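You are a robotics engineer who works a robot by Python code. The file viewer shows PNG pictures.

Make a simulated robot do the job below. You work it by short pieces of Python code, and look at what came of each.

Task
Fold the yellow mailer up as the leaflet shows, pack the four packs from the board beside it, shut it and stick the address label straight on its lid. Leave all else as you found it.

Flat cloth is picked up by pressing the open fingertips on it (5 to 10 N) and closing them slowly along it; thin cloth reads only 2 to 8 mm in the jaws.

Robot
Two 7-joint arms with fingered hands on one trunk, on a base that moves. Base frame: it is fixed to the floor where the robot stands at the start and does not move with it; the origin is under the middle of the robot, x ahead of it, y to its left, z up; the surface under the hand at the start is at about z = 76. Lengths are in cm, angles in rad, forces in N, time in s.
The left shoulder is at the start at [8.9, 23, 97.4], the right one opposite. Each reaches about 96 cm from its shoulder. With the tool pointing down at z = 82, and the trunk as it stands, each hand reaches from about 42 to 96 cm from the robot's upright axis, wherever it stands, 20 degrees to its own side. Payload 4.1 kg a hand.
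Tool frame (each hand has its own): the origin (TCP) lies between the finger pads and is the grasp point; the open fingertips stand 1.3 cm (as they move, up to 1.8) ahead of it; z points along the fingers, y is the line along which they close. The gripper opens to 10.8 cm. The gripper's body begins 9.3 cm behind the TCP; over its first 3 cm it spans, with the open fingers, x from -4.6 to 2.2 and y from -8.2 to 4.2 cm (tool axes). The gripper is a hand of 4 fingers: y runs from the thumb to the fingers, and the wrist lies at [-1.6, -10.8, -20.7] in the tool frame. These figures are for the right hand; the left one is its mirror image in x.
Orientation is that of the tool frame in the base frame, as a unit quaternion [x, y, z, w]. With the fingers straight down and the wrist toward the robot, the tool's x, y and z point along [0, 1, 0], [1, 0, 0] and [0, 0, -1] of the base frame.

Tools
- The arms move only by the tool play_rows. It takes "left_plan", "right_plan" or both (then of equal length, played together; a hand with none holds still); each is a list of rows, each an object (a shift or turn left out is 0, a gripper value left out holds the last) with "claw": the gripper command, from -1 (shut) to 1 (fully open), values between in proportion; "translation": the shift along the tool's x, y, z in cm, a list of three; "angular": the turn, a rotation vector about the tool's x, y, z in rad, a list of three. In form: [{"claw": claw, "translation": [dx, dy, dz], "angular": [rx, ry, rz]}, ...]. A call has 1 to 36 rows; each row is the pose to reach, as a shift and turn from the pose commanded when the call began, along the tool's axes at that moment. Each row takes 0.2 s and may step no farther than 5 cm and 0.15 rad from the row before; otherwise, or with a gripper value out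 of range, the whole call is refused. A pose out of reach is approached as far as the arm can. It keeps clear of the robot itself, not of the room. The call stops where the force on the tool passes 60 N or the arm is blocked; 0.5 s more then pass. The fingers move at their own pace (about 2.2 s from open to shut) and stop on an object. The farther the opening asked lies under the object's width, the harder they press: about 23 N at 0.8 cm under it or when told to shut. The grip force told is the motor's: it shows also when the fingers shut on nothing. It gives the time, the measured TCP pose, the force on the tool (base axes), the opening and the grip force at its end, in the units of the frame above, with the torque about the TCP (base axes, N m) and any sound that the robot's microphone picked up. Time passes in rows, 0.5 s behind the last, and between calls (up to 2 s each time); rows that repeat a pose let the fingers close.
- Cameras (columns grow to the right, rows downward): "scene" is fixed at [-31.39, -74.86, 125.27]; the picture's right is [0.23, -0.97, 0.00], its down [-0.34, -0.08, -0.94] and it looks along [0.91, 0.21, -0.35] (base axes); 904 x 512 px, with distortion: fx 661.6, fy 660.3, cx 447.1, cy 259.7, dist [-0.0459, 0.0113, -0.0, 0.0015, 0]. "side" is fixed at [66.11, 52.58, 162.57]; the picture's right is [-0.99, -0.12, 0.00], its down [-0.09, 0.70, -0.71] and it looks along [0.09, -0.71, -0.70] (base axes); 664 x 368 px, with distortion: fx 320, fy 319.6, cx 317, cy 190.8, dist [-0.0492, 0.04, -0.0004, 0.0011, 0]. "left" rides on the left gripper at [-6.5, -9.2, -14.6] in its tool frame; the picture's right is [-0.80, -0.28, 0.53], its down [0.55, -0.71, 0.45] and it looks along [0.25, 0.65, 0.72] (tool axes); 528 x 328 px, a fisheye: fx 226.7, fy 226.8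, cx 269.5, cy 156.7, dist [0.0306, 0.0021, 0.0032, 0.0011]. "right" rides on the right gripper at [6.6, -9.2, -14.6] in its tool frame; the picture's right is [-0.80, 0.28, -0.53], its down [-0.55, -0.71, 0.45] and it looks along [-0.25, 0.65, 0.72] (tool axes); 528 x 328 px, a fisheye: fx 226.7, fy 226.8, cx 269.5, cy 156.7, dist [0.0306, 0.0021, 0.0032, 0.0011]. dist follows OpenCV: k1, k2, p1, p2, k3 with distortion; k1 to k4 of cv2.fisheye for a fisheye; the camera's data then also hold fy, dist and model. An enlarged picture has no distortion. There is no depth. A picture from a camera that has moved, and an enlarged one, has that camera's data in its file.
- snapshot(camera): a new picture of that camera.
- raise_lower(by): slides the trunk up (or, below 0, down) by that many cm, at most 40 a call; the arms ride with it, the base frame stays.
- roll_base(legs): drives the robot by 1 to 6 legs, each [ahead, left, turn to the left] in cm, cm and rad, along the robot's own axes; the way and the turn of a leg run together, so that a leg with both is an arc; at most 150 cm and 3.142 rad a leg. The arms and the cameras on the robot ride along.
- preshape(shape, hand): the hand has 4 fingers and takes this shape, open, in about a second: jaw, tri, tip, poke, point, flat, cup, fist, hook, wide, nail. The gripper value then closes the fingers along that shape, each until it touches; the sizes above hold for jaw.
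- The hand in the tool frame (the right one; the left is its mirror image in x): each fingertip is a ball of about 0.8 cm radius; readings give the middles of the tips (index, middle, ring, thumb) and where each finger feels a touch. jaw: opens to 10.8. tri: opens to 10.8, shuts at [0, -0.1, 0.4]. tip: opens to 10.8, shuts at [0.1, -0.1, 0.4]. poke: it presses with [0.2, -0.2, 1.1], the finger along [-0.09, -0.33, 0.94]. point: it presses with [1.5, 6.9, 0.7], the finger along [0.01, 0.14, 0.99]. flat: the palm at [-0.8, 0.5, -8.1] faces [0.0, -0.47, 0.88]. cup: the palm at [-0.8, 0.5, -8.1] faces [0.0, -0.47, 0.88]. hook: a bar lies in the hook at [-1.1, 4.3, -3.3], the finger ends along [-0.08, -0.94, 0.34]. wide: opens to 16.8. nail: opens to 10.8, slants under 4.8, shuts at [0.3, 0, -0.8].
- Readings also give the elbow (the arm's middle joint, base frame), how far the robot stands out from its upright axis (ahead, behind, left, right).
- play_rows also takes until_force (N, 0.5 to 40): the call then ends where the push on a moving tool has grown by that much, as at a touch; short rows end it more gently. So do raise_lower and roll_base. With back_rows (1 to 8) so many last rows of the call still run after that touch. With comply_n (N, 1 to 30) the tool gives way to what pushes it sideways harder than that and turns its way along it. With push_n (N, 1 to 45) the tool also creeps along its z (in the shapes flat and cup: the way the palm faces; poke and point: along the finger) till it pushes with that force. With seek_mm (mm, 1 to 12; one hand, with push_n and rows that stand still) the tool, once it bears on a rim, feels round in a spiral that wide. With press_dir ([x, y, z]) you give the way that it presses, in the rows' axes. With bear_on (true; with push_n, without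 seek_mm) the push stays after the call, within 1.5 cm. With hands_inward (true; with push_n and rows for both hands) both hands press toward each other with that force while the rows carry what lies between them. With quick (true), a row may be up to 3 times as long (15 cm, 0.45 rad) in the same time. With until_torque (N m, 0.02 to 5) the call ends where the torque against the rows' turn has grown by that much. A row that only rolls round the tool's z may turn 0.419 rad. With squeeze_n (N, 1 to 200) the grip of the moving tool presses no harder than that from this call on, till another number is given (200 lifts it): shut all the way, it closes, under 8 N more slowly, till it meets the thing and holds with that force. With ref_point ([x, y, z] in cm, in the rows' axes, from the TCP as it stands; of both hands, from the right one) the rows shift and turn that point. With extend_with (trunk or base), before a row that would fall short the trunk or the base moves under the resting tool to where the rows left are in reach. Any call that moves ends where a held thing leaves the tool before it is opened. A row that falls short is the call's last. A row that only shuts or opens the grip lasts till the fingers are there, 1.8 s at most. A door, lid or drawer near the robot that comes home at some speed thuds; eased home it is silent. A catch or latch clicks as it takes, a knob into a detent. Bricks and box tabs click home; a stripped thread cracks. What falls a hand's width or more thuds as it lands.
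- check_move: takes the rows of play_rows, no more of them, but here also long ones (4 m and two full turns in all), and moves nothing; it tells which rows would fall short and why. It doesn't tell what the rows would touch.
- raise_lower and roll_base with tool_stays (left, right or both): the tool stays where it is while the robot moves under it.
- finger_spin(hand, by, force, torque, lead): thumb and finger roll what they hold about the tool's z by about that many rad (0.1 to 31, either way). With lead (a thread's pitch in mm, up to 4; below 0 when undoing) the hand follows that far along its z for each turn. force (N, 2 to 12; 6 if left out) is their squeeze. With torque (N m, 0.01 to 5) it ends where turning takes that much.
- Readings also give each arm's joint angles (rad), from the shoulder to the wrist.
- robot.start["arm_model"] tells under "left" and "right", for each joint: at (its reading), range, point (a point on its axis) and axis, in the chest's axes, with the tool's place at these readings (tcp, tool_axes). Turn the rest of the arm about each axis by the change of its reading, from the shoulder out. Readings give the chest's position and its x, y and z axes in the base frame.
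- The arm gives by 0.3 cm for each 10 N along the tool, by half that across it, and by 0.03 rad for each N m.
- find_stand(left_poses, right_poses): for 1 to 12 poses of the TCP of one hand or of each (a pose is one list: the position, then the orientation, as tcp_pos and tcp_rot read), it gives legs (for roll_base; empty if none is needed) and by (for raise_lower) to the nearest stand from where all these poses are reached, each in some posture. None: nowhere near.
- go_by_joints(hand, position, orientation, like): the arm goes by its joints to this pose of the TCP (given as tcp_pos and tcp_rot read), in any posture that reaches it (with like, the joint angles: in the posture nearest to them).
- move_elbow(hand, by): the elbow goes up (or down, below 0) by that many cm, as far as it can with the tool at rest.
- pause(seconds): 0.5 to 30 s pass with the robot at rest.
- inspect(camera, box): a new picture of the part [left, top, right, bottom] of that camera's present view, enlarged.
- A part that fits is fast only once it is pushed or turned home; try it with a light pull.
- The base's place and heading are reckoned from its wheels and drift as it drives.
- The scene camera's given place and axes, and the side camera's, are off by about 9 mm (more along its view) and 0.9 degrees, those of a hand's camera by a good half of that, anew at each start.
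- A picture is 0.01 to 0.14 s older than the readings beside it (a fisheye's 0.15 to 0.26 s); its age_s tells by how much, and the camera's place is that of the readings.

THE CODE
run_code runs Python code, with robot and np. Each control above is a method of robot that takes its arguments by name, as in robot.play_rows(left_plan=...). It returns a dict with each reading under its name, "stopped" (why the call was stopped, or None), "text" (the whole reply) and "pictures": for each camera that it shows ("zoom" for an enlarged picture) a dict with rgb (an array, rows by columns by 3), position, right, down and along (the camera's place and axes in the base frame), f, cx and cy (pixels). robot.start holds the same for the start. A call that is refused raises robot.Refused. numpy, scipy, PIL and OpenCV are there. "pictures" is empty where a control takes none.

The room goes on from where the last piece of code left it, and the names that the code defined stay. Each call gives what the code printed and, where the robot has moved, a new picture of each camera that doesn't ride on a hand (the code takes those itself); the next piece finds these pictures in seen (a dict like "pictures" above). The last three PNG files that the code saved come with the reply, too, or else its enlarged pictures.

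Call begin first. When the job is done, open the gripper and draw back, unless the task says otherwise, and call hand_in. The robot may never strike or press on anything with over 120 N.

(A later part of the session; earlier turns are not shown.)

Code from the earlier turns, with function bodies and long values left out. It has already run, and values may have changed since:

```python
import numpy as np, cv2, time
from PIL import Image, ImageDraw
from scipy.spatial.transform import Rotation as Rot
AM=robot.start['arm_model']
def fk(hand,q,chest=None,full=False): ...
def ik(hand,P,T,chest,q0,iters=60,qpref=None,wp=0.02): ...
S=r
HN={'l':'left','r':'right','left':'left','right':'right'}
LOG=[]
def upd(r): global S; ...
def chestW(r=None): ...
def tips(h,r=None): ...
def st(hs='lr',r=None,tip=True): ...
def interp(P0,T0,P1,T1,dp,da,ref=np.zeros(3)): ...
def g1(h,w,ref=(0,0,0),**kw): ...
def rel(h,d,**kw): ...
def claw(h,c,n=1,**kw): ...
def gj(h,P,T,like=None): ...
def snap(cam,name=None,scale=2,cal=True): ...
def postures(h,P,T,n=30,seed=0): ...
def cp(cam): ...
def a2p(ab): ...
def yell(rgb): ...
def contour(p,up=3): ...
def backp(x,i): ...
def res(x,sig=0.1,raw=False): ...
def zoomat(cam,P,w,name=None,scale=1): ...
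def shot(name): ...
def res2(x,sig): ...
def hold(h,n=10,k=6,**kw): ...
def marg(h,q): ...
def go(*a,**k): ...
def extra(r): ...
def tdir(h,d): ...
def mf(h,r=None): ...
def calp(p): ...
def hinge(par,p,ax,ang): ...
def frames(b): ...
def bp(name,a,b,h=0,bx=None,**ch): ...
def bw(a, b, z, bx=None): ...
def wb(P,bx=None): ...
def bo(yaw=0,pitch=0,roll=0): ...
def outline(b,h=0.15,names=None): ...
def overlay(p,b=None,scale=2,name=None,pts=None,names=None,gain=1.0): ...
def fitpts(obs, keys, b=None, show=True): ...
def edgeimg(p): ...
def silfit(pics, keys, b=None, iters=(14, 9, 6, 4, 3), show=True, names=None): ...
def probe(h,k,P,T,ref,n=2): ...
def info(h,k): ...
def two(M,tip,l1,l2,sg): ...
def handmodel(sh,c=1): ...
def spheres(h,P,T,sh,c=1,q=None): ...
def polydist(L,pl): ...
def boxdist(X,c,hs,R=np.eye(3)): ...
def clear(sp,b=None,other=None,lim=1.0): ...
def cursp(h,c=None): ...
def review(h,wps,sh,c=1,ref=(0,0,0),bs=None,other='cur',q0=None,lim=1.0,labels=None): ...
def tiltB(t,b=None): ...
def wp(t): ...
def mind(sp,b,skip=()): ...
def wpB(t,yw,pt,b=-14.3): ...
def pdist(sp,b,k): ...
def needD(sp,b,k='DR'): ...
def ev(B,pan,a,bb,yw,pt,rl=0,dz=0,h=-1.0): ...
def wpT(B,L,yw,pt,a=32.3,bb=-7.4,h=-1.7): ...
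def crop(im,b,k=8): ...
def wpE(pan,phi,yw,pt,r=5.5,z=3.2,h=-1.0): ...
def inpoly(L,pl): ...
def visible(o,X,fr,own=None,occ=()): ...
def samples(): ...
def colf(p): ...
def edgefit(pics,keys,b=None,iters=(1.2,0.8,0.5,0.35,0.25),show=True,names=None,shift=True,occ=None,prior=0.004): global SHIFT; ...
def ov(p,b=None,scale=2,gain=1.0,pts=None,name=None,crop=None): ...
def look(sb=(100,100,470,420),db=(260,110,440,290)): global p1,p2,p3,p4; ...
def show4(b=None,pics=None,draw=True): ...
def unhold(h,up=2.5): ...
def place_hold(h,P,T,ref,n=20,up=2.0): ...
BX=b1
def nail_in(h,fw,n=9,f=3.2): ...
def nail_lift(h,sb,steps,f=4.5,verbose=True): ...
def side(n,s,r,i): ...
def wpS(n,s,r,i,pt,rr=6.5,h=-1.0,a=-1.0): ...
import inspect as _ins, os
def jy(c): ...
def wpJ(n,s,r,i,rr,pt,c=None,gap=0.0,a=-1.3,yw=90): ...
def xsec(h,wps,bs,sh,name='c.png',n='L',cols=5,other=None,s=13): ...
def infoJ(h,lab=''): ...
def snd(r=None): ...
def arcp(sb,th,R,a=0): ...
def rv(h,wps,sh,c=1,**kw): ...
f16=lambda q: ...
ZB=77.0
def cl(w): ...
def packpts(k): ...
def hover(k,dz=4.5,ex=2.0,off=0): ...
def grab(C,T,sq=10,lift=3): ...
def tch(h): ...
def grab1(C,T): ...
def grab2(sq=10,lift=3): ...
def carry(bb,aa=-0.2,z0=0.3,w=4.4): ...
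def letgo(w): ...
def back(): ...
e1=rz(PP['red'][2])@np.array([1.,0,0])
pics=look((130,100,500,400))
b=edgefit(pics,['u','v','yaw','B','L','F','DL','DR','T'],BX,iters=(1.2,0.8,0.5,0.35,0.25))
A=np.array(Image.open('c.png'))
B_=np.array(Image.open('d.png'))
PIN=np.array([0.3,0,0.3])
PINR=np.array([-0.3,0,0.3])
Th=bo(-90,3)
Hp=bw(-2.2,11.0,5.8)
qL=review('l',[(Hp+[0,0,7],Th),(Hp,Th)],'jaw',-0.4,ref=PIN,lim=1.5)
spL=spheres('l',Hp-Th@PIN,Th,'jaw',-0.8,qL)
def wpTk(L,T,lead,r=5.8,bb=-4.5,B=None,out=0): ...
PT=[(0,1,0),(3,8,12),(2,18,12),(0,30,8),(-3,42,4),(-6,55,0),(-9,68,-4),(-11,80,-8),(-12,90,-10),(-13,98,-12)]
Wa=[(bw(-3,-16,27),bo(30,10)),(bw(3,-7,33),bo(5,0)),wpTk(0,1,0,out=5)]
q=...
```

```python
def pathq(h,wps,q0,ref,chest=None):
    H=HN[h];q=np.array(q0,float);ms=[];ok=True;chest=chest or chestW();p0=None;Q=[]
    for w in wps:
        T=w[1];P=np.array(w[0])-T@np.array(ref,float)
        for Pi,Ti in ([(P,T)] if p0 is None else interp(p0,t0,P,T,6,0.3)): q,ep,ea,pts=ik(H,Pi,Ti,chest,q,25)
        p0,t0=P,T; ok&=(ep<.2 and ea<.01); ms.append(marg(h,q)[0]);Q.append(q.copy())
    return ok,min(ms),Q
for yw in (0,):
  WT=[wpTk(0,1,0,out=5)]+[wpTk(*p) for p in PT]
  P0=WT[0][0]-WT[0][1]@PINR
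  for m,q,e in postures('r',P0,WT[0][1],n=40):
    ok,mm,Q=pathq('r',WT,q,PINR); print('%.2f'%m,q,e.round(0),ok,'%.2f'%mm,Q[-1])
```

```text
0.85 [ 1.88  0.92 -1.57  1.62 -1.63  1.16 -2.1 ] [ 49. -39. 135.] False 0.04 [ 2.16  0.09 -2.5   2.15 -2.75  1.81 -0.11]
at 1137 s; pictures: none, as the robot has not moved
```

```python
qe=np.array([0.55,0.65,-1.14,2.05,-1.06,-1.22,1.62])
cp,cR=chestW()
for dx,dz in [(0,0),(-6,0),(-10,0),(0,6),(-6,6),(-10,6),(-6,-6),(-10,-6)]:
    ch=(cp+[dx,0,dz],cR)
    ok,mm,Q=pathq('r',WT[::-1],qe,PINR,ch); print(dx,dz,ok,'%.2f'%mm,Q[-1],Q[5],Q[0], fk('right',Q[-1],ch,True)[2][3].round(0),fk('right',Q[0],ch,True)[2][3].round(0))
print(AM['right']['range'])
```

```text
0 0 True 0.09 [ 1.54  0.88 -1.19  2.02  1.21 -1.49  1.36] [ 0.57  0.32 -0.72  2.3  -0.29 -1.56  0.8 ] [ 0.48  0.61 -1.07  2.05 -1.08 -1.15  1.58] [ 51. -41. 125.] [ 35. -42.  89.]
-6 0 True 0.33 [ 1.51  0.79 -1.14  1.79  1.17 -1.48  1.2 ] [ 0.71  0.47 -0.77  2.15 -0.17 -1.45  0.99] [ 0.57  0.61 -1.04  1.89 -1.03 -1.08  1.66] [ 46. -38. 123.] [ 32. -41.  91.]
-10 0 True 0.46 [ 1.52  0.73 -1.14  1.63  1.16 -1.44  1.09] [ 0.79  0.53 -0.81  2.03 -0.11 -1.36  1.07] [ 0.63  0.6  -1.02  1.78 -1.01 -1.02  1.73] [ 43. -36. 123.] [ 30. -41.  92.]
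0 6 True 0.23 [ 1.29  0.77 -1.03  2.03  1.   -1.61  1.31] [ 0.47  0.39 -0.8   2.24 -0.38 -1.41  0.92] [ 0.43  0.61 -1.1   1.91 -1.22 -1.11  1.75] [ 52. -40. 121.] [ 33. -42.  94.]
-6 6 True 0.41 [ 1.34  0.73 -1.07  1.81  1.01 -1.51  1.19] [ 0.61  0.48 -0.83  2.08 -0.28 -1.32  1.05] [ 0.52  0.59 -1.07  1.76 -1.18 -1.04  1.83] [ 47. -38. 123.] [ 30. -41.  96.]
-10 6 True 0.51 [ 1.36  0.68 -1.07  1.65  1.02 -1.46  1.09] [ 0.69  0.51 -0.85  1.97 -0.23 -1.24  1.11] [ 0.58  0.57 -1.06  1.65 -1.16 -0.99  1.89] [ 43. -36. 123.] [ 28. -40.  97.]
-6 -6 True 0.31 [ 1.68  0.83 -1.21  1.74  1.32 -1.45  1.18] [ 0.83  0.47 -0.71  2.19 -0.06 -1.57  0.95] [ 0.64  0.62 -0.99  2.01 -0.88 -1.12  1.51] [ 46. -38. 123.] [ 34. -41.  87.]
-10 -6 True 0.44 [ 1.67  0.76 -1.2   1.57  1.3  -1.43  1.07] [ 0.9   0.55 -0.77  2.08  0.01 -1.46  1.05] [ 0.7   0.61 -0.98  1.89 -0.86 -1.06  1.58] [ 43. -35. 122.] [ 32. -41.  88.]
[[-1.15192, 2.96706], [-0.40143, 2.56563], [-2.56563, 2.56563], [0.03491, 2.51327], [-2.86234, 2.86234], [-2.00713, 2.00713], [-3.00197, 3.00197]]
at 1137 s; pictures: none, as the robot has not moved
```

```python
for dx,dz in [(0,8),(0,12),(0,16),(0,20)]:
    ch=(cp+[dx,0,dz],cR)
    ok,mm,Q=pathq('r',WT[::-1],qe,PINR,ch); print(dx,dz,ok,'%.2f'%mm,Q[-1],Q[5],Q[0], fk('right',Q[-1],ch,True)[2][3].round(0),fk('right',Q[0],ch,True)[2][3].round(0))
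    ok,mm,Ql=pathq('l',[(Hp+[0,0,7],Th),(Hp,Th)],S['left_joint angles'],PIN,ch); print('   left',ok,'%.2f'%mm,Ql[-1])
    # way in from the present posture, in this branch
    ok,mm,Qw=pathq('r',[WT[0],(bw(-6,-16,30),bo(10,25)),(bw(-10,-24,26),bo(25,35))],Q[-1],PINR,ch); print('   out',ok,'%.2f'%mm,Qw[1],Qw[2])
```

```text
0 8 True 0.25 [ 1.23  0.75 -1.01  2.03  0.94 -1.63  1.29] [ 0.44  0.4  -0.83  2.21 -0.41 -1.36  0.95] [ 0.42  0.6  -1.11  1.86 -1.26 -1.11  1.8 ] [ 51. -40. 121.] [ 32. -42.  96.]
   left True 0.31 [ 0.85  0.91 -1.35  2.08  1.1  -0.67 -0.13]
   out False 0.04 [ 0.53  0.9  -0.66  2.47  0.32 -1.46  0.97] [-0.38  1.31 -0.23  2.45 -0.09 -0.28  1.11]
0 12 True 0.27 [ 1.11  0.69 -0.97  2.02  0.82 -1.65  1.25] [ 0.39  0.43 -0.87  2.14 -0.48 -1.26  1.03] [ 0.39  0.58 -1.13  1.75 -1.35 -1.1   1.92] [ 51. -39. 120.] [ 32. -41.  99.]
   left True 0.38 [ 0.8   0.86 -1.37  2.    1.08 -0.63 -0.18]
   out False 0.08 [ 0.37  0.71 -0.64  2.44  0.11 -1.47  0.83] [-0.3   1.37 -0.36  2.25 -0.91 -0.15  1.95]
0 16 True 0.32 [ 1.    0.63 -0.94  1.99  0.71 -1.65  1.19] [ 0.34  0.44 -0.9   2.06 -0.55 -1.17  1.12] [ 0.38  0.56 -1.16  1.64 -1.42 -1.11  2.03] [ 49. -38. 119.] [ 31. -41. 103.]
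   left True 0.45 [ 0.76  0.82 -1.39  1.91  1.07 -0.59 -0.24]
   out True 0.02 [ 1.39  1.32 -2.28  2.49 -0.53 -1.15  2.15] [ 0.63  1.64 -1.54  2.16 -1.45 -0.58  2.68]
0 20 True 0.38 [ 0.9   0.57 -0.92  1.95  0.6  -1.63  1.13] [ 0.3   0.45 -0.93  1.97 -0.63 -1.07  1.2 ] [ 0.38  0.53 -1.19  1.51 -1.49 -1.13  2.14] [ 47. -37. 119.] [ 31. -40. 106.]
   left True 0.53 [ 0.73  0.77 -1.41  1.81  1.08 -0.54 -0.31]
   out True 0.06 [ 0.34  1.18 -1.11  2.45 -0.34 -1.02  1.44] [-0.32  1.1  -0.37  2.08 -1.01 -0.    1.81]
at 1137 s; pictures: none, as the robot has not moved
```

```python
upd(robot.raise_lower(by=4)); upd(robot.roll_base(legs=[[-7,0,0]])); print(S['stopped'],S['robot x, y, heading'],chestW()[0]); st(tip=False)
pics=look((130,100,500,400)); b=edgefit(pics,['u','v','yaw','B','L','F','DL','DR','T'],BX,iters=(1.2,0.8,0.5,0.35,0.25))
Ppre=bw(-6,-22,31); Tpre=bo(8,5)
q0=np.array(S['right_joint angles'])
for qs in ([1.4,0.8,-1.1,1.8,1.1,-1.3,1.2],q0):
    q1,ep,ea,pts=ik('right',Ppre,Tpre,chestW(),np.array(qs),80); print(q1,ep,ea,pts[3].round(0),marg('r',q1))
    ok,mm,Q=pathq('r',[(Ppre,Tpre)]+WT,q1,PINR); print(ok,mm,Q[1],Q[-1])
    for f_ in np.linspace(0,1,7):
        qq=q0+(q1-q0)*f_; P_,T_=fk('right',qq,chestW()); print('  ',wb(P_).round(0),clear(spheres('r',P_,T_,'jaw',0,qq),other=cursp('l'),lim=4))
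```

```text
None [0.78, -0.25, -0.357] [  1.55  -0.05 120.96]
l P [51.05  8.21 94.13] ypr [-78.1   5.   -0.1] F [-0.4  0.9 -0.2] w 4.65 gf 0.0 jaw q [ 1.14  1.13 -1.32  2.33  1.27 -0.68  0.12] elb [ 36.  52. 120.]
r P [ 46.38 -27.96 103.29] ypr [56.   0.3  0. ] F [ 0.5 -0.1  0.3] w 5.88 gf 0.1 jaw q [ 1.51  1.76 -1.71  2.16 -1.11  0.62  2.6 ] elb [ 17. -59. 133.]
{'u': 60.92, 'v': -3.35, 'yaw': 6.56, 'B': 84.23, 'L': -0.01, 'F': 86.47, 'DL': -0.61, 'DR': -2.42, 'T': 0.71} n 1670 med 0.037 cam shifts {'right': [-0.2, -0.33, 0.49], 'left': [-0.29, 0.09, 0.28], 'scene': [0.04, 0.03, -0.16], 'side': [0.04, 0.01, -0.02]}
[ 1.4   0.8  -1.1   1.8   1.15 -1.3   0.93] 24.67814773491319 0.19462099811207303 [ 45. -40. 123.] (np.float64(0.70713), 6)
False 0.3727740503033017 [ 1.57  0.82 -1.33  1.79  1.18 -1.32  1.25] [ 0.52  0.57 -1.01  1.79 -1.13 -1.01  1.76]
   [-17. -23.  28.] 
   [ -8. -14.  36.] 
   [ 2. -9. 44.] 
   [10. -9. 49.] 
   [15. -9. 47.] 
   [16. -7. 40.] 
   [10. -3. 33.] T:idx3 3.8,th3 4.0
[ 1.51  1.69 -1.71  1.87 -0.79  0.46  2.6 ] 6.247323755467055 0.3995280830724225 [ 20. -59. 133.] (np.float64(0.40296999999999983), 7)
False 0.36600289686745846 [ 1.53  0.97 -1.71  1.23 -0.55  0.52  2.6 ] [ 0.55  0.6  -1.06  1.79 -1.12 -1.04  1.78]
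   [-17. -23.  28.] 
   [-15. -23.  28.] 
   [-13. -24.  29.] 
   [-11. -24.  30.] 
   [ -9. -25.  31.] 
   [ -7. -26.  32.] 
   [ -5. -28.  33.]
at 1139 s; pictures: scene, side, 1057_zoom.png, 1058_zoom.png
```

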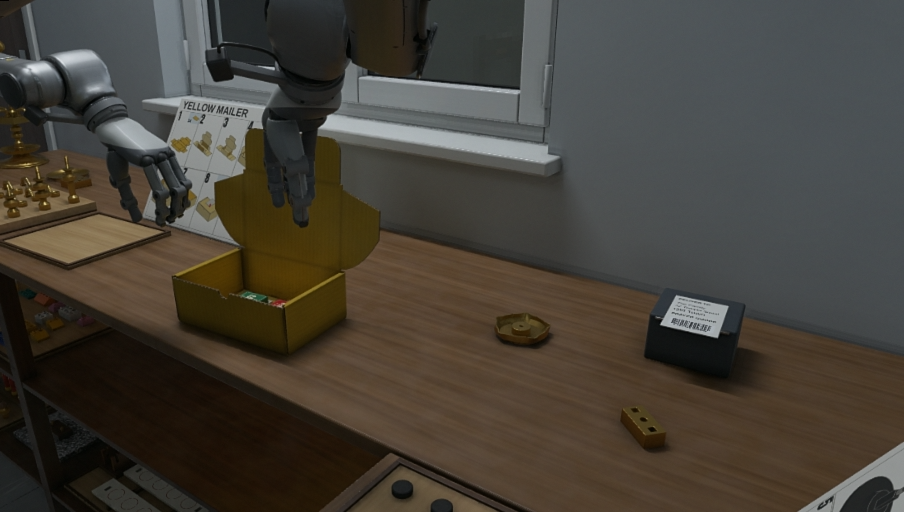

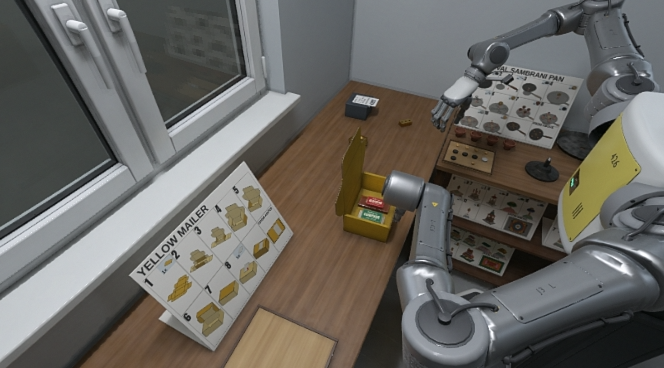

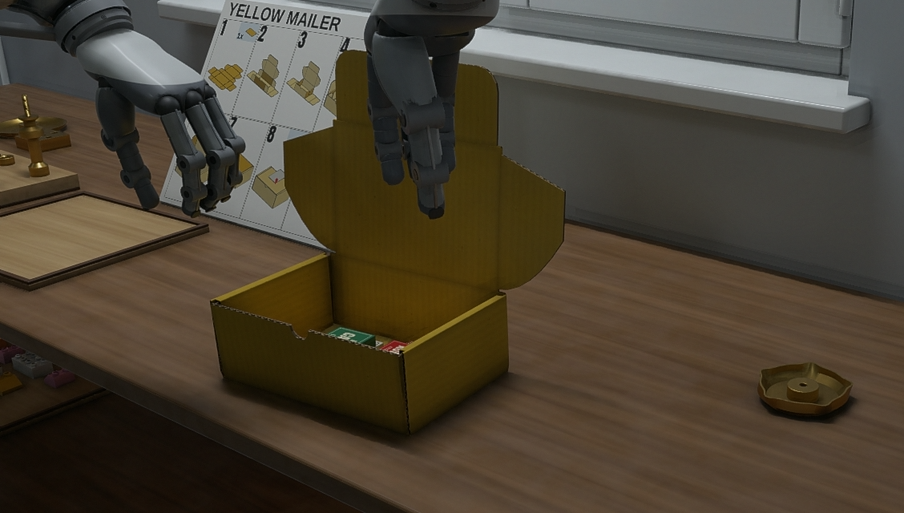

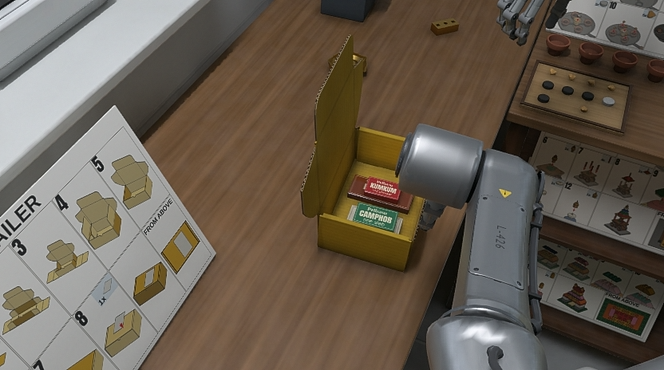

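```python
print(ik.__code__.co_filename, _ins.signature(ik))
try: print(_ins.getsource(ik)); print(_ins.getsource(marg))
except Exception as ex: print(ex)
BX.update({k:b[k] for k in ['u','v','yaw','B','L','DL','DR','T']}); BX['F']=88
WT=[wpTk(0,1,0,out=5)]+[wpTk(*p) for p in PT]
go(r=[(Ppre,Tpre)]+WT,rref=PINR,check=True);
```

```text
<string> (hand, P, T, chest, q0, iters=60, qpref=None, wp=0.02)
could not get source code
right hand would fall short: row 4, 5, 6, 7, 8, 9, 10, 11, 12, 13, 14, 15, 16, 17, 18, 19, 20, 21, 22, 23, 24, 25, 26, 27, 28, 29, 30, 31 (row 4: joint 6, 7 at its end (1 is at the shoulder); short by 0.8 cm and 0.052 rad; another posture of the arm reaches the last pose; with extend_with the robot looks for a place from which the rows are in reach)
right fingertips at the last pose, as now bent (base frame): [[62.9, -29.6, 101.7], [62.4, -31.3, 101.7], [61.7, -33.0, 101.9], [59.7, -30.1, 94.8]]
at 1139 s; pictures: scene, side
```

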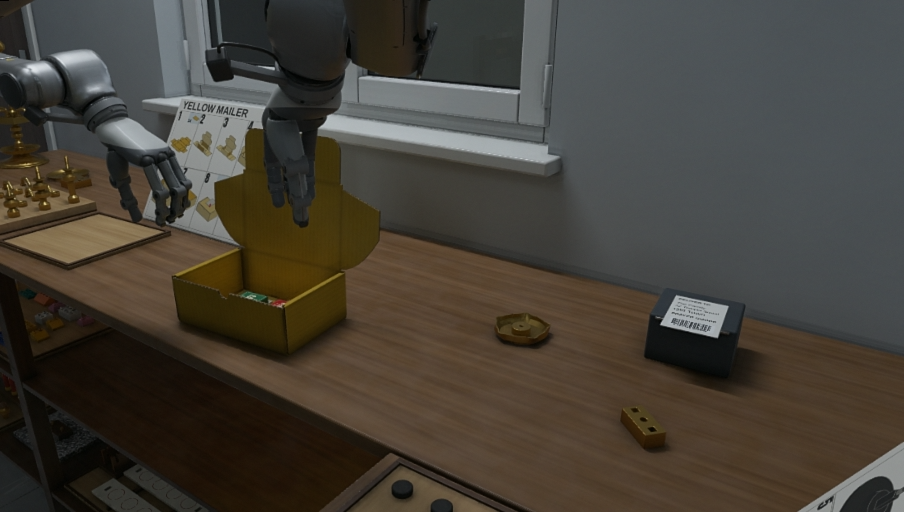

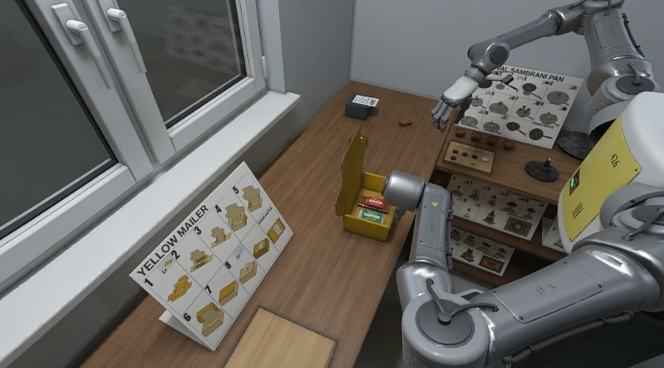

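```python
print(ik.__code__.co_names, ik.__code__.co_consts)
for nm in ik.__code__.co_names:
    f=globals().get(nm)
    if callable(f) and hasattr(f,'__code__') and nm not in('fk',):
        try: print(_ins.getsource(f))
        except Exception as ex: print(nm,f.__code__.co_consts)
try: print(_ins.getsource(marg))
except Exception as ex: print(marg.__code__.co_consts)
for r_ in LOG:
    for l in r_['text'].split('\n'):
        if 'out of reach' in l: h_='left' if l.startswith('left') else 'right'; print(r_['clock'],l[50:170],r_[h_+'_joint angles'])
Qr=np.array([r_['right_joint angles'] for r_ in LOG]);Ql=np.array([r_['left_joint angles'] for r_ in LOG])
im=Image.new('RGB',(1240,420),'white');d=ImageDraw.Draw(im)
for Q_,o in ((Qr,0),(Ql,620)):
    d.line([(o+310,0),(o+310,420)],fill='grey');d.line([(o,210),(o+620,210)],fill='grey')
    for q in Q_: d.ellipse([o+310+q[6]*100-2,210-q[5]*100-2,o+310+q[6]*100+2,210-q[5]*100+2],fill='blue')
im.save('a.png')
```

```text
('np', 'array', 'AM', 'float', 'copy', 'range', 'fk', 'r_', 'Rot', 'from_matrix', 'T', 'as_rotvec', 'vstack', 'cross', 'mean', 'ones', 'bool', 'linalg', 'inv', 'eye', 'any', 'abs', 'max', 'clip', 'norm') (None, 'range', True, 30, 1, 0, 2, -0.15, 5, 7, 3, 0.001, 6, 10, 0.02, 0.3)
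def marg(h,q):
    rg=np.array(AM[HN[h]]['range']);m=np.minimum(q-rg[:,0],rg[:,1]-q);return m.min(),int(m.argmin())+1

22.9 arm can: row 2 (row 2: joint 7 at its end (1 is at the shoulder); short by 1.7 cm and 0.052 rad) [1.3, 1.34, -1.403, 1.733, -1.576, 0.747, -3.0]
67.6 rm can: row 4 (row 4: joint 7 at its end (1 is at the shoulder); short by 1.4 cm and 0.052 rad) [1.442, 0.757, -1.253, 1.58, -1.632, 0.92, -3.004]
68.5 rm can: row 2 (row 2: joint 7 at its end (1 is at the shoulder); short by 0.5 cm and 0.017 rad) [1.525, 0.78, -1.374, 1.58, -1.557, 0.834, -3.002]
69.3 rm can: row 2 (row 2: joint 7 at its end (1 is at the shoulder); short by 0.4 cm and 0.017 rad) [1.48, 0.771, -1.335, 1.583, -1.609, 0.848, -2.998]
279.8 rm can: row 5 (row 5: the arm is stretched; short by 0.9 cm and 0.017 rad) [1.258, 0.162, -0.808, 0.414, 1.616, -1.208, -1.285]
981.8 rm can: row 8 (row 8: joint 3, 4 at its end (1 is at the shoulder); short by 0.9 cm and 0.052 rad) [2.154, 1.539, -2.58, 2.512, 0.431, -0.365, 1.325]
at 1139 s; pictures: a.png
```

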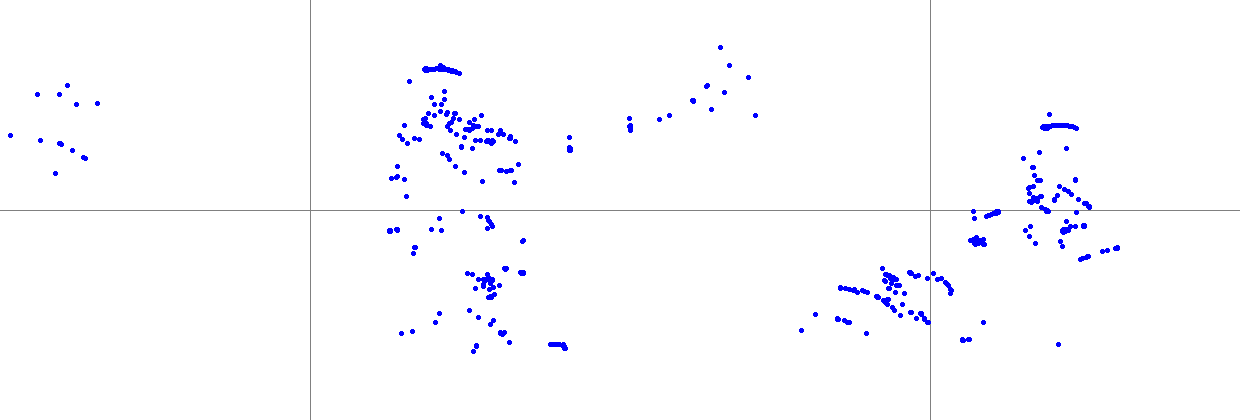

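```python
def ik(hand,P,T,chest,q0,iters=60,qpref=None,wp=0.02):
    rg=np.array(AM[hand]['range']);q=np.array(q0,float).copy();mid=rg.mean(1);half=(rg[:,1]-rg[:,0])/2
    for it in range(iters):
        p,t,pts,axs=fk(hand,q,chest,True)
        e=np.r_[(P-p)/30,Rot.from_matrix(T@t.T).as_rotvec()]
        J=np.vstack([np.cross(axs,p-pts).T/30,axs.T]); g=-0.15*((q-mid)/half)**5
        if qpref is not None: g=g+wp*(qpref-q)
        act=np.ones(7,bool)
        for _ in range(3):
            Ja=J*act; Jp=Ja.T@np.linalg.inv(Ja@Ja.T+1e-3*np.eye(6))
            dq=Jp@e+(np.eye(7)-Jp@Ja)@(g*act)*(it<iters-10)
            n=np.abs(dq).max()
            if n>0.25:dq*=0.25/n
            bad=((q<=rg[:,0]+.021)&(dq<0))|((q>=rg[:,1]-.021)&(dq>0))
            if not (bad&act).any():break
            act&=~bad
        q=np.clip(q+dq,rg[:,0]+.02,rg[:,1]-.02)
    p,t,pts,axs=fk(hand,q,chest,True)
    return q,np.linalg.norm(P-p),np.linalg.norm(Rot.from_matrix(T@t.T).as_rotvec()),pts
def jsim(h,q1,sh='jaw',c=0,lim=6,n=8):
    q0=np.array(S[HN[h]+'_joint angles'])
    for f_ in np.linspace(0,1,n):
        qq=q0+(q1-q0)*f_; P_,T_=fk(HN[h],qq,chestW()); print('  ',wb(P_).round(0),clear(spheres(h,P_,T_,sh,c,qq),other=cursp('l' if h=='r' else 'r'),lim=lim))
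for Ppre,Tpre in [(bw(-6,-22,31),bo(8,5)),(bw(-8,-24,26),bo(15,35)),(bw(-8,-24,24),bo(20,55))]:
  print('---')
  for m,q1,e in postures('r',Ppre,Tpre,n=25)[:5]:
    ok,mm,Q=pathq('r',[(Ppre+Tpre@PINR,Tpre)]+WT,q1,PINR); print('%.2f'%m,q1,e.round(0),ok,'%.2f'%mm,Q[1],Q[-1])
```

```text
---
0.44 [ 1.11  1.47 -0.88  2.07 -1.87  1.07 -2.41] [ 27. -58. 127.] False 0.02 [ 1.72  0.82 -1.47  1.4  -1.71  1.15 -2.24] [ 1.93  0.05 -2.55  1.91 -2.84  1.94 -0.16]
0.43 [ 1.6   1.53 -1.51  2.08 -1.84  0.84 -2.32] [ 26. -56. 134.] False 0.02 [ 1.75  0.82 -1.52  1.39 -1.68  1.12 -2.24] [ 1.93  0.05 -2.55  1.91 -2.84  1.94 -0.16]
0.15 [-0.76  2.42  0.52  2.3   0.75 -0.47  1.61] [ 23. -50. 144.] False 0.02 [-1.13  2.55  1.19  2.09  1.19 -0.71  1.43] [-1.13  2.55  0.61  2.19 -0.64 -1.09  2.65]
0.12 [-0.78  2.45  0.67  1.95 -1.59  0.43 -2.32] [ 24. -49. 144.] False 0.02 [-1.13  2.55  1.24  1.72 -1.5   0.68 -2.28] [-1.13  2.55  1.23  2.25 -2.84  1.02 -1.17]
0.09 [ 0.83  1.37 -0.7   2.42  0.98 -1.25  1.03] [ 26. -58. 120.] True 0.09 [ 1.55  0.81 -1.3   1.8   1.16 -1.34  1.25] [ 0.52  0.57 -1.01  1.78 -1.15 -1.01  1.76]
---
0.27 [ 0.23  0.14  0.64  2.25 -2.25  1.5   2.63] [ 20. -31.  85.] False 0.02 [ 1.02  0.15  0.22  1.49 -2.84  1.93  2.98] [ 0.07 -0.26 -0.05  1.77 -2.05  0.09  1.82]
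0.24 [ 0.12  1.4  -0.14  2.27 -2.44  0.55 -2.37] [ 14. -61. 115.] False 0.02 [ 1.66  0.81 -1.35  1.4  -1.78  1.22 -2.26] [ 1.93  0.05 -2.55  1.91 -2.84  1.94 -0.16]
0.21 [ 0.81  1.68 -1.39  2.3  -0.67 -0.54  2.16] [ 18. -61. 126.] True 0.21 [ 1.62  0.83 -1.4   1.8   1.2  -1.26  1.28] [ 0.52  0.57 -1.01  1.78 -1.14 -1.01  1.76]
0.09 [ 0.03  1.24 -0.37  2.43  0.13 -0.65  1.05] [ 12. -60. 108.] True 0.10 [ 1.49  0.79 -1.22  1.79  1.12 -1.4   1.23] [ 0.52  0.57 -1.    1.78 -1.15 -1.    1.76]
0.07 [-1.08  2.3   0.38  2.16 -0.94 -0.71  2.78] [ 23. -54. 138.] False 0.02 [-1.13  2.55  1.19  2.09  1.19 -0.71  1.43] [-1.13  2.55  0.61  2.19 -0.64 -1.09  2.65]
---
0.46 [-0.14  0.59  0.16  2.05 -1.62  0.46  2.34] [  6. -46.  89.] False 0.02 [ 1.02  0.15  0.22  1.49 -2.84  1.93  2.98] [ 0.07 -0.26 -0.05  1.77 -2.05  0.09  1.82]
0.33 [-0.13  1.13 -0.04  2.15 -2.54  0.07 -2.64] [  8. -58. 104.] False 0.02 [ 1.62  0.8  -1.28  1.4  -1.82  1.26 -2.27] [ 1.93  0.05 -2.55  1.91 -2.84  1.94 -0.16]
0.27 [ 0.03  1.37 -0.51  2.06 -1.56 -0.38  2.73] [ 12. -61. 112.] True 0.27 [ 1.57  0.82 -1.34  1.8   1.17 -1.31  1.27] [ 0.52  0.57 -1.01  1.78 -1.14 -1.01  1.76]
0.27 [-0.17  0.87 -0.23  2.24 -0.12 -0.16  0.89] [  5. -53.  96.] True 0.28 [ 1.46  0.78 -1.17  1.79  1.1  -1.43  1.21] [ 0.51  0.56 -1.    1.78 -1.15 -1.    1.75]
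0.22 [ 0.69  1.59 -1.41  2.09 -1.45 -0.78  2.78] [ 19. -61. 122.] True 0.23 [ 1.62  0.83 -1.41  1.8   1.2  -1.26  1.29] [ 0.52  0.57 -1.02  1.78 -1.14 -1.01  1.76]
at 1139 s; pictures: none, as the robot has not moved
```

```python
Ppre,Tpre=bw(-7,-23,26),bo(15,35)
q1,ep,ea,pts=ik('right',Ppre,Tpre,chestW(),[0.81,1.68,-1.39,2.3,-0.67,-0.54,2.16],40); print(q1,ep,ea)
jsim('r',q1)
gj('r',Ppre,Tpre,like=q1); st('r',tip=False)
Wa=[(bw(-1,-12,34),bo(5,15))]
go(r=Wa+WT,rref=PINR,check=True)
q=review('r',Wa+WT[:2],'jaw',-0.2,ref=PINR,other=spL,lim=2)
```

```text
[ 0.67  1.62 -1.22  2.32 -0.53 -0.56  1.99] 2.6822400070865448e-14 5.750449456998302e-16
   [-17. -23.  28.] 
   [-16. -20.  28.] 
   [-14. -18.  28.] 
   [-12. -17.  28.] 
   [-10. -17.  29.] 
   [ -9. -18.  28.] 
   [ -8. -20.  27.] 
   [ -7. -23.  26.] 
r P [ 56.65 -26.96 102.03] ypr [21.8 35.   0. ] F [-0.4  0.   0.1] w 5.88 gf 0.1 jaw q [ 0.62  1.6  -1.17  2.31 -0.53 -0.56  1.97] elb [ 18. -61. 123.]
every row is in reach
right fingertips at the last pose, as now bent (base frame): [[63.0, -29.8, 101.6], [62.6, -31.5, 101.6], [61.8, -33.2, 101.8], [59.8, -30.3, 94.7]]
0 ok m0.11 j4 q6 -1.2 ez127 
1 ok m0.72 j4 q6 -1.3 ez129 
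2 ok m0.69 j4 q6 -1.2 ez127 T:ring3 1.9,idx3 1.9
at 1142 s; pictures: scene, side
```

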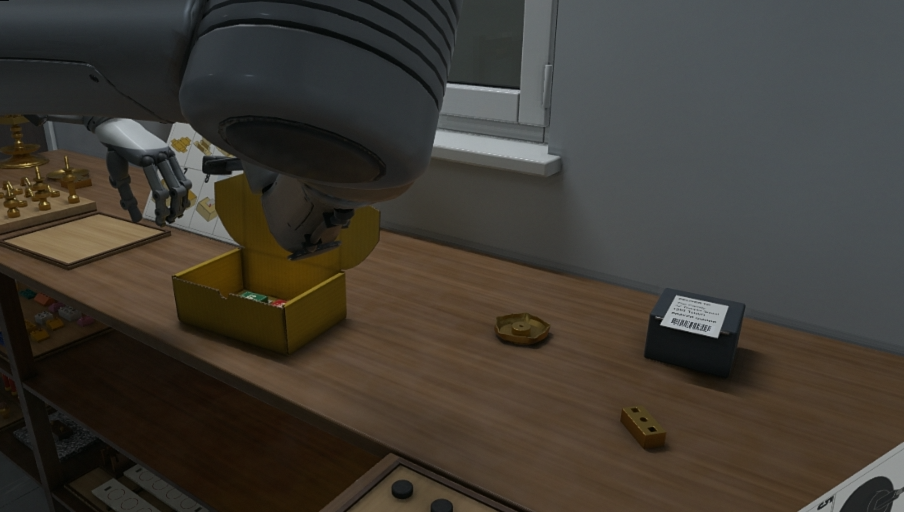

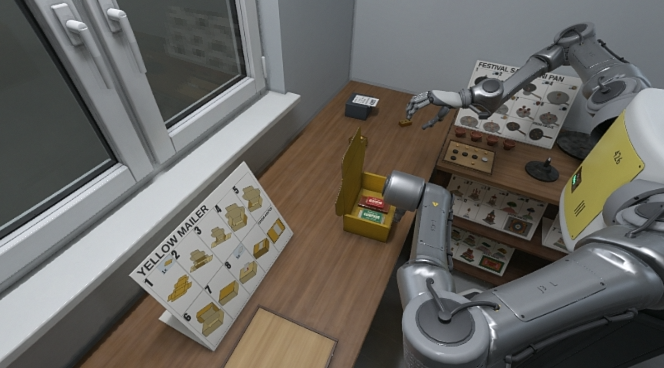

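```python
def wallhold(h,a=-2.2,z=6.0,n=10,sq=16,yw=90):
    sb=1 if h=='l' else -1; ref=PIN if h=='l' else PINR
    Th=bo(-sb*yw,3); Hp=bw(a,sb*11.0,z)
    if not rv(h,[(Hp+[0,0,6],Th),(Hp,Th)],'jaw',-0.3,ref=ref,lim=0.9): return
    g1(h,[(Hp+[0,0,6],Th,-0.3)],ref,dp=2,hold=1); g1(h,(Hp,Th),ref,dp=1.2,hold=1,until_force=3); print(S['stopped'])
    if S['stopped']: return
    claw(h,-1,8,squeeze_n=sq); infoJ(h)
    hold(h,n,10,press_dir=tdir(h,[0,0,-1])); infoJ(h)
wallhold('l')
g1('r',[(Wa[0][0],Wa[0][1],0.0),WT[0]],PINR,dp=2.5,hold=2); st('r',tip=False)
pics=look((130,50,500,400)); b=edgefit(pics,['u','v','yaw','B','L','DL','DR','T'],BX,iters=(1.2,0.8,0.5,0.35,0.25)); show4(b)
```

```text
0 ok m0.50 j4 q6 -0.7 ez116 
1 ok m0.59 j4 q6 -0.7 ez111 
None
 mid [-1.59 10.24  6.07] th [-2.51 12.32  6.06] w 0.46 gf 15.8 F [-0.2  0.1  0.2] oth [ 0.1 -0.1 -0. ] touch xxxx [] 
 mid [-1.58 10.11  5.96] th [-2.56 12.24  5.97] w 0.46 gf 16.3 F [-0.9  0.4  9.6] oth [-0.  -0.1 -0. ] touch xxxx [] 
r P [ 71.48  -6.33 108.97] ypr [ 6.6 -4.7  0.1] F [0.3 0.  0.2] w 5.4 gf 0.0 jaw q [ 1.61  0.83 -1.39  1.81  1.19 -1.27  1.29] elb [ 45. -39. 130.]
   >> None ['left_mean force: [-1.54, -0.09, 9.8]', 'left_touch: [[-0.91, 0.29, 0.33], [0.82, 0.37, 0.44], [2.77, 0.31, -0.03], [0.03, -0.71, 0.26]]', 'right_mean force: [0.17, 0.23, -0.11]']
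{'u': 61.0, 'v': -3.09, 'yaw': 7.18, 'B': 84.24, 'L': 0.43, 'DL': -0.68, 'DR': -2.34, 'T': 0.84} n 1539 med 0.034 cam shifts {'right': [0.01, 0.02, -0.23], 'left': [-0.25, 0.06, 0.17], 'scene': [0.02, 0.03, -0.16], 'side': [0.02, -0.04, -0.11]}
at 1155 s; pictures: scene, side, a.png, b.png
```

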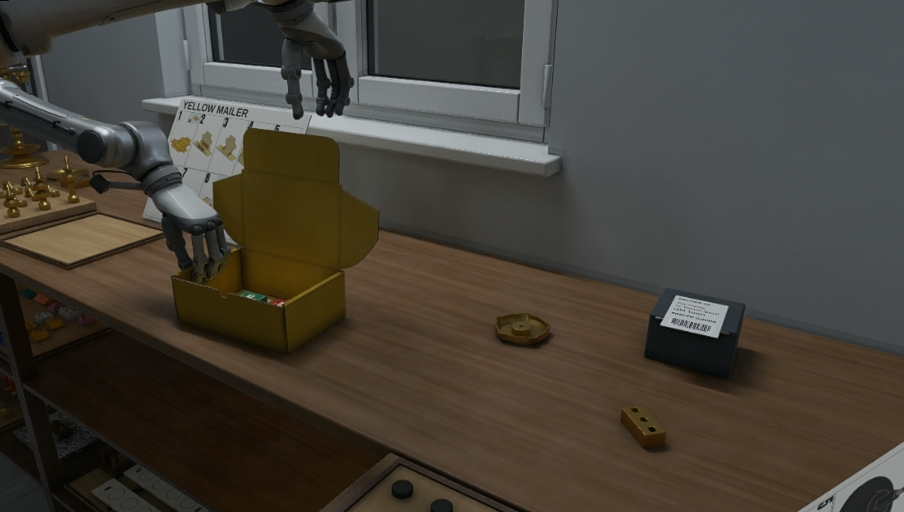

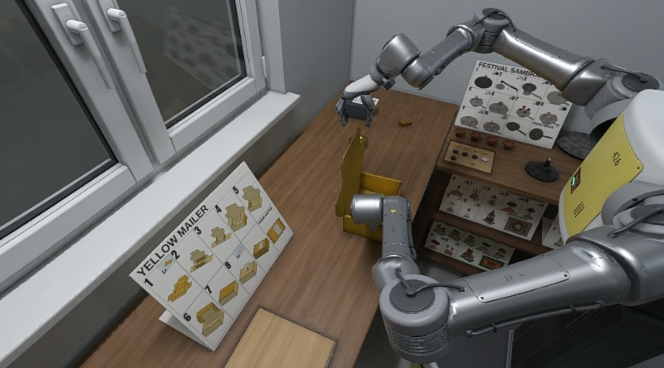

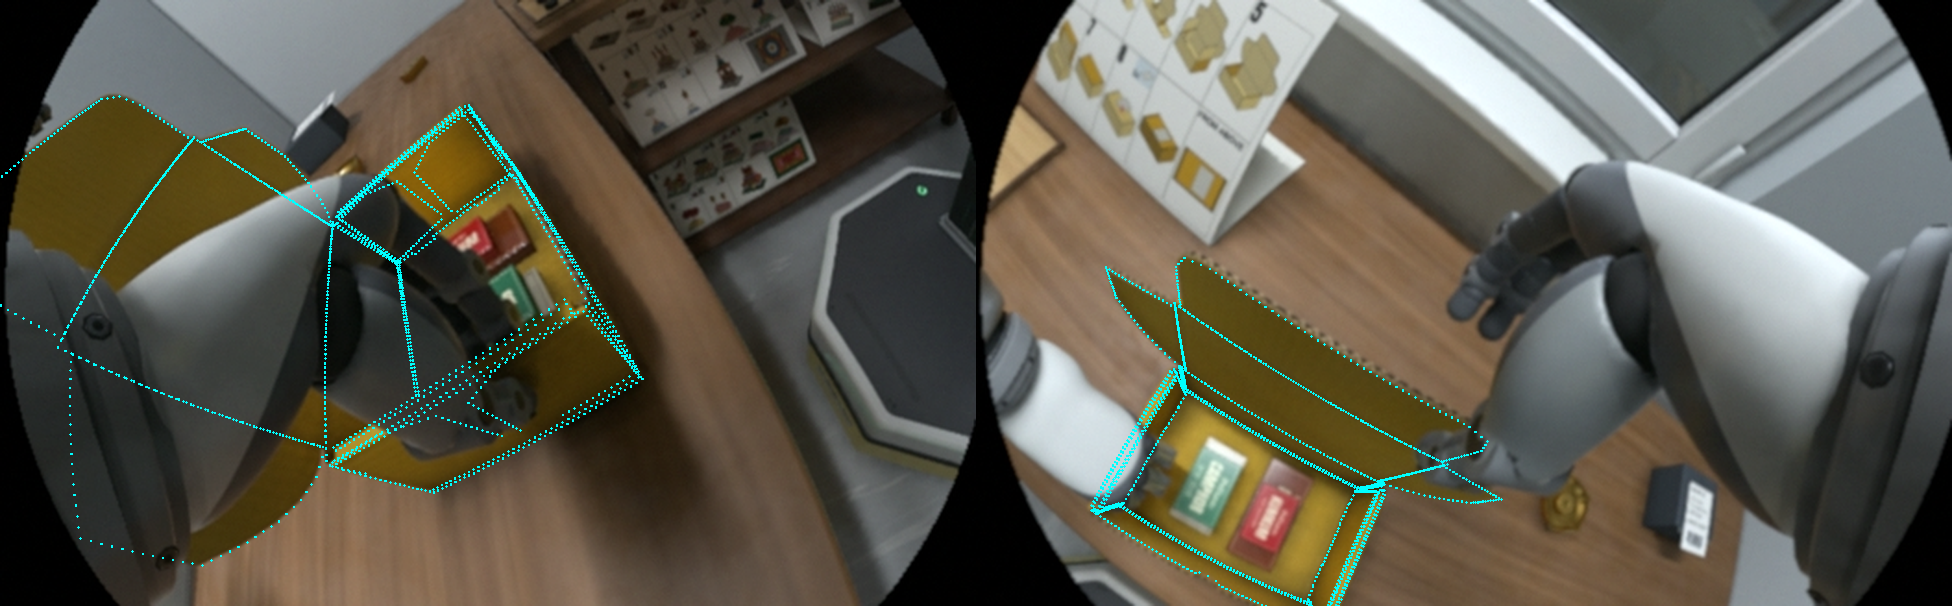

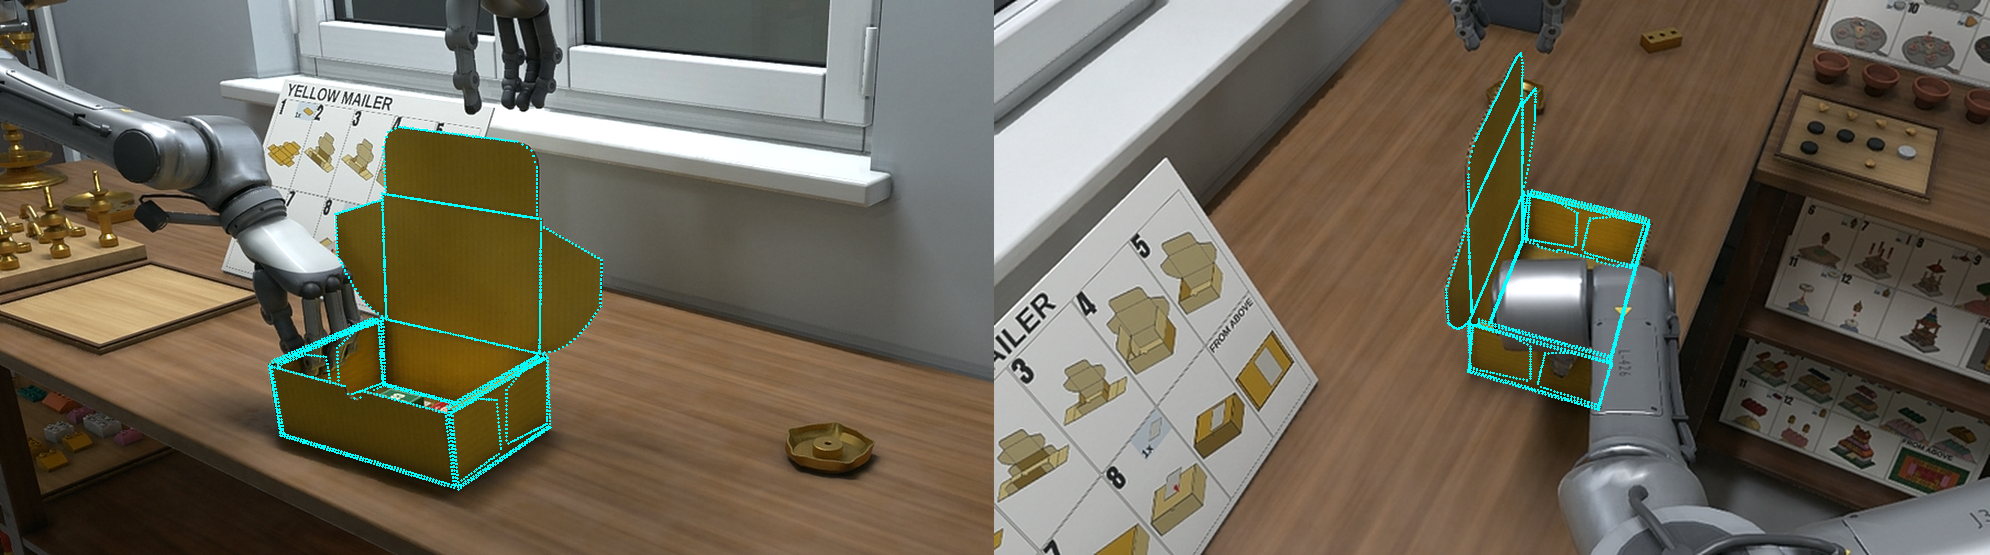

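```python
BX.update(b)
g1('r',wpTk(BX['L'],BX['T'],0),PINR,dp=1.2,hold=1); claw('r',-1,9,squeeze_n=16); infoJ('r'); print(S.get('right_touch'))
for p in PT[1:5]:
    g1('r',wpTk(*p),PINR,dp=0.6,da=0.05,hold=3); infoJ('r',p)
    if np.linalg.norm(mf('r'))>12: break
pics=look((130,50,500,400)); b=edgefit(pics,['u','v','yaw','B','L','T'],dict(BX,L=p[0],T=p[1]),iters=(2,1.6,1.2,0.8,0.5,0.35,0.25)); show4(b)
```

```text
mid [10.36 -5.19 27.5 ] th [ 8.76 -4.05 27.5 ] w 0.01 gf 16.3 F [-0.   0.4  0.1] oth [-1.3 -0.5  9.7] touch xxxx [] 
[[0.67, -0.21, 0.44], [-1.08, -0.23, 0.2], [-2.78, -0.15, 0.11], [0.08, -0.47, 0.37]]
(3, 8, 12) mid [ 8.48 -5.34 27.64] th [ 6.89 -4.17 27.12] w 0.06 gf 15.9 F [0.1 1.4 2.1] oth [-0.9 -0.9  9.4] touch xxxx [] 
(2, 18, 12) mid [ 7.9  -5.12 27.8 ] th [ 6.42 -3.95 27.04] w 0.12 gf 15.4 F [-0.5 -0.   4. ] oth [-0.2  0.2  9.8] touch xxxx [] 
(0, 30, 8) mid [ 7.1  -5.19 27.69] th [ 5.78 -4.01 26.95] w 0.18 gf 16.4 F [-1.1  1.6 12.5] oth [ 1.1  0.4 10.2] touch xxxx [] 
{'u': 60.98, 'v': -3.14, 'yaw': 7.1, 'B': 85.03, 'L': 5.19, 'T': 15.17} n 1329 med 0.039 cam shifts {'right': [-0.12, -0.06, -0.29], 'left': [-0.33, 0.03, 0.19], 'scene': [0.08, 0.09, -0.23], 'side': [-0.01, -0.09, -0.11]}
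at 1168 s; pictures: scene, side, a.png, b.png
```

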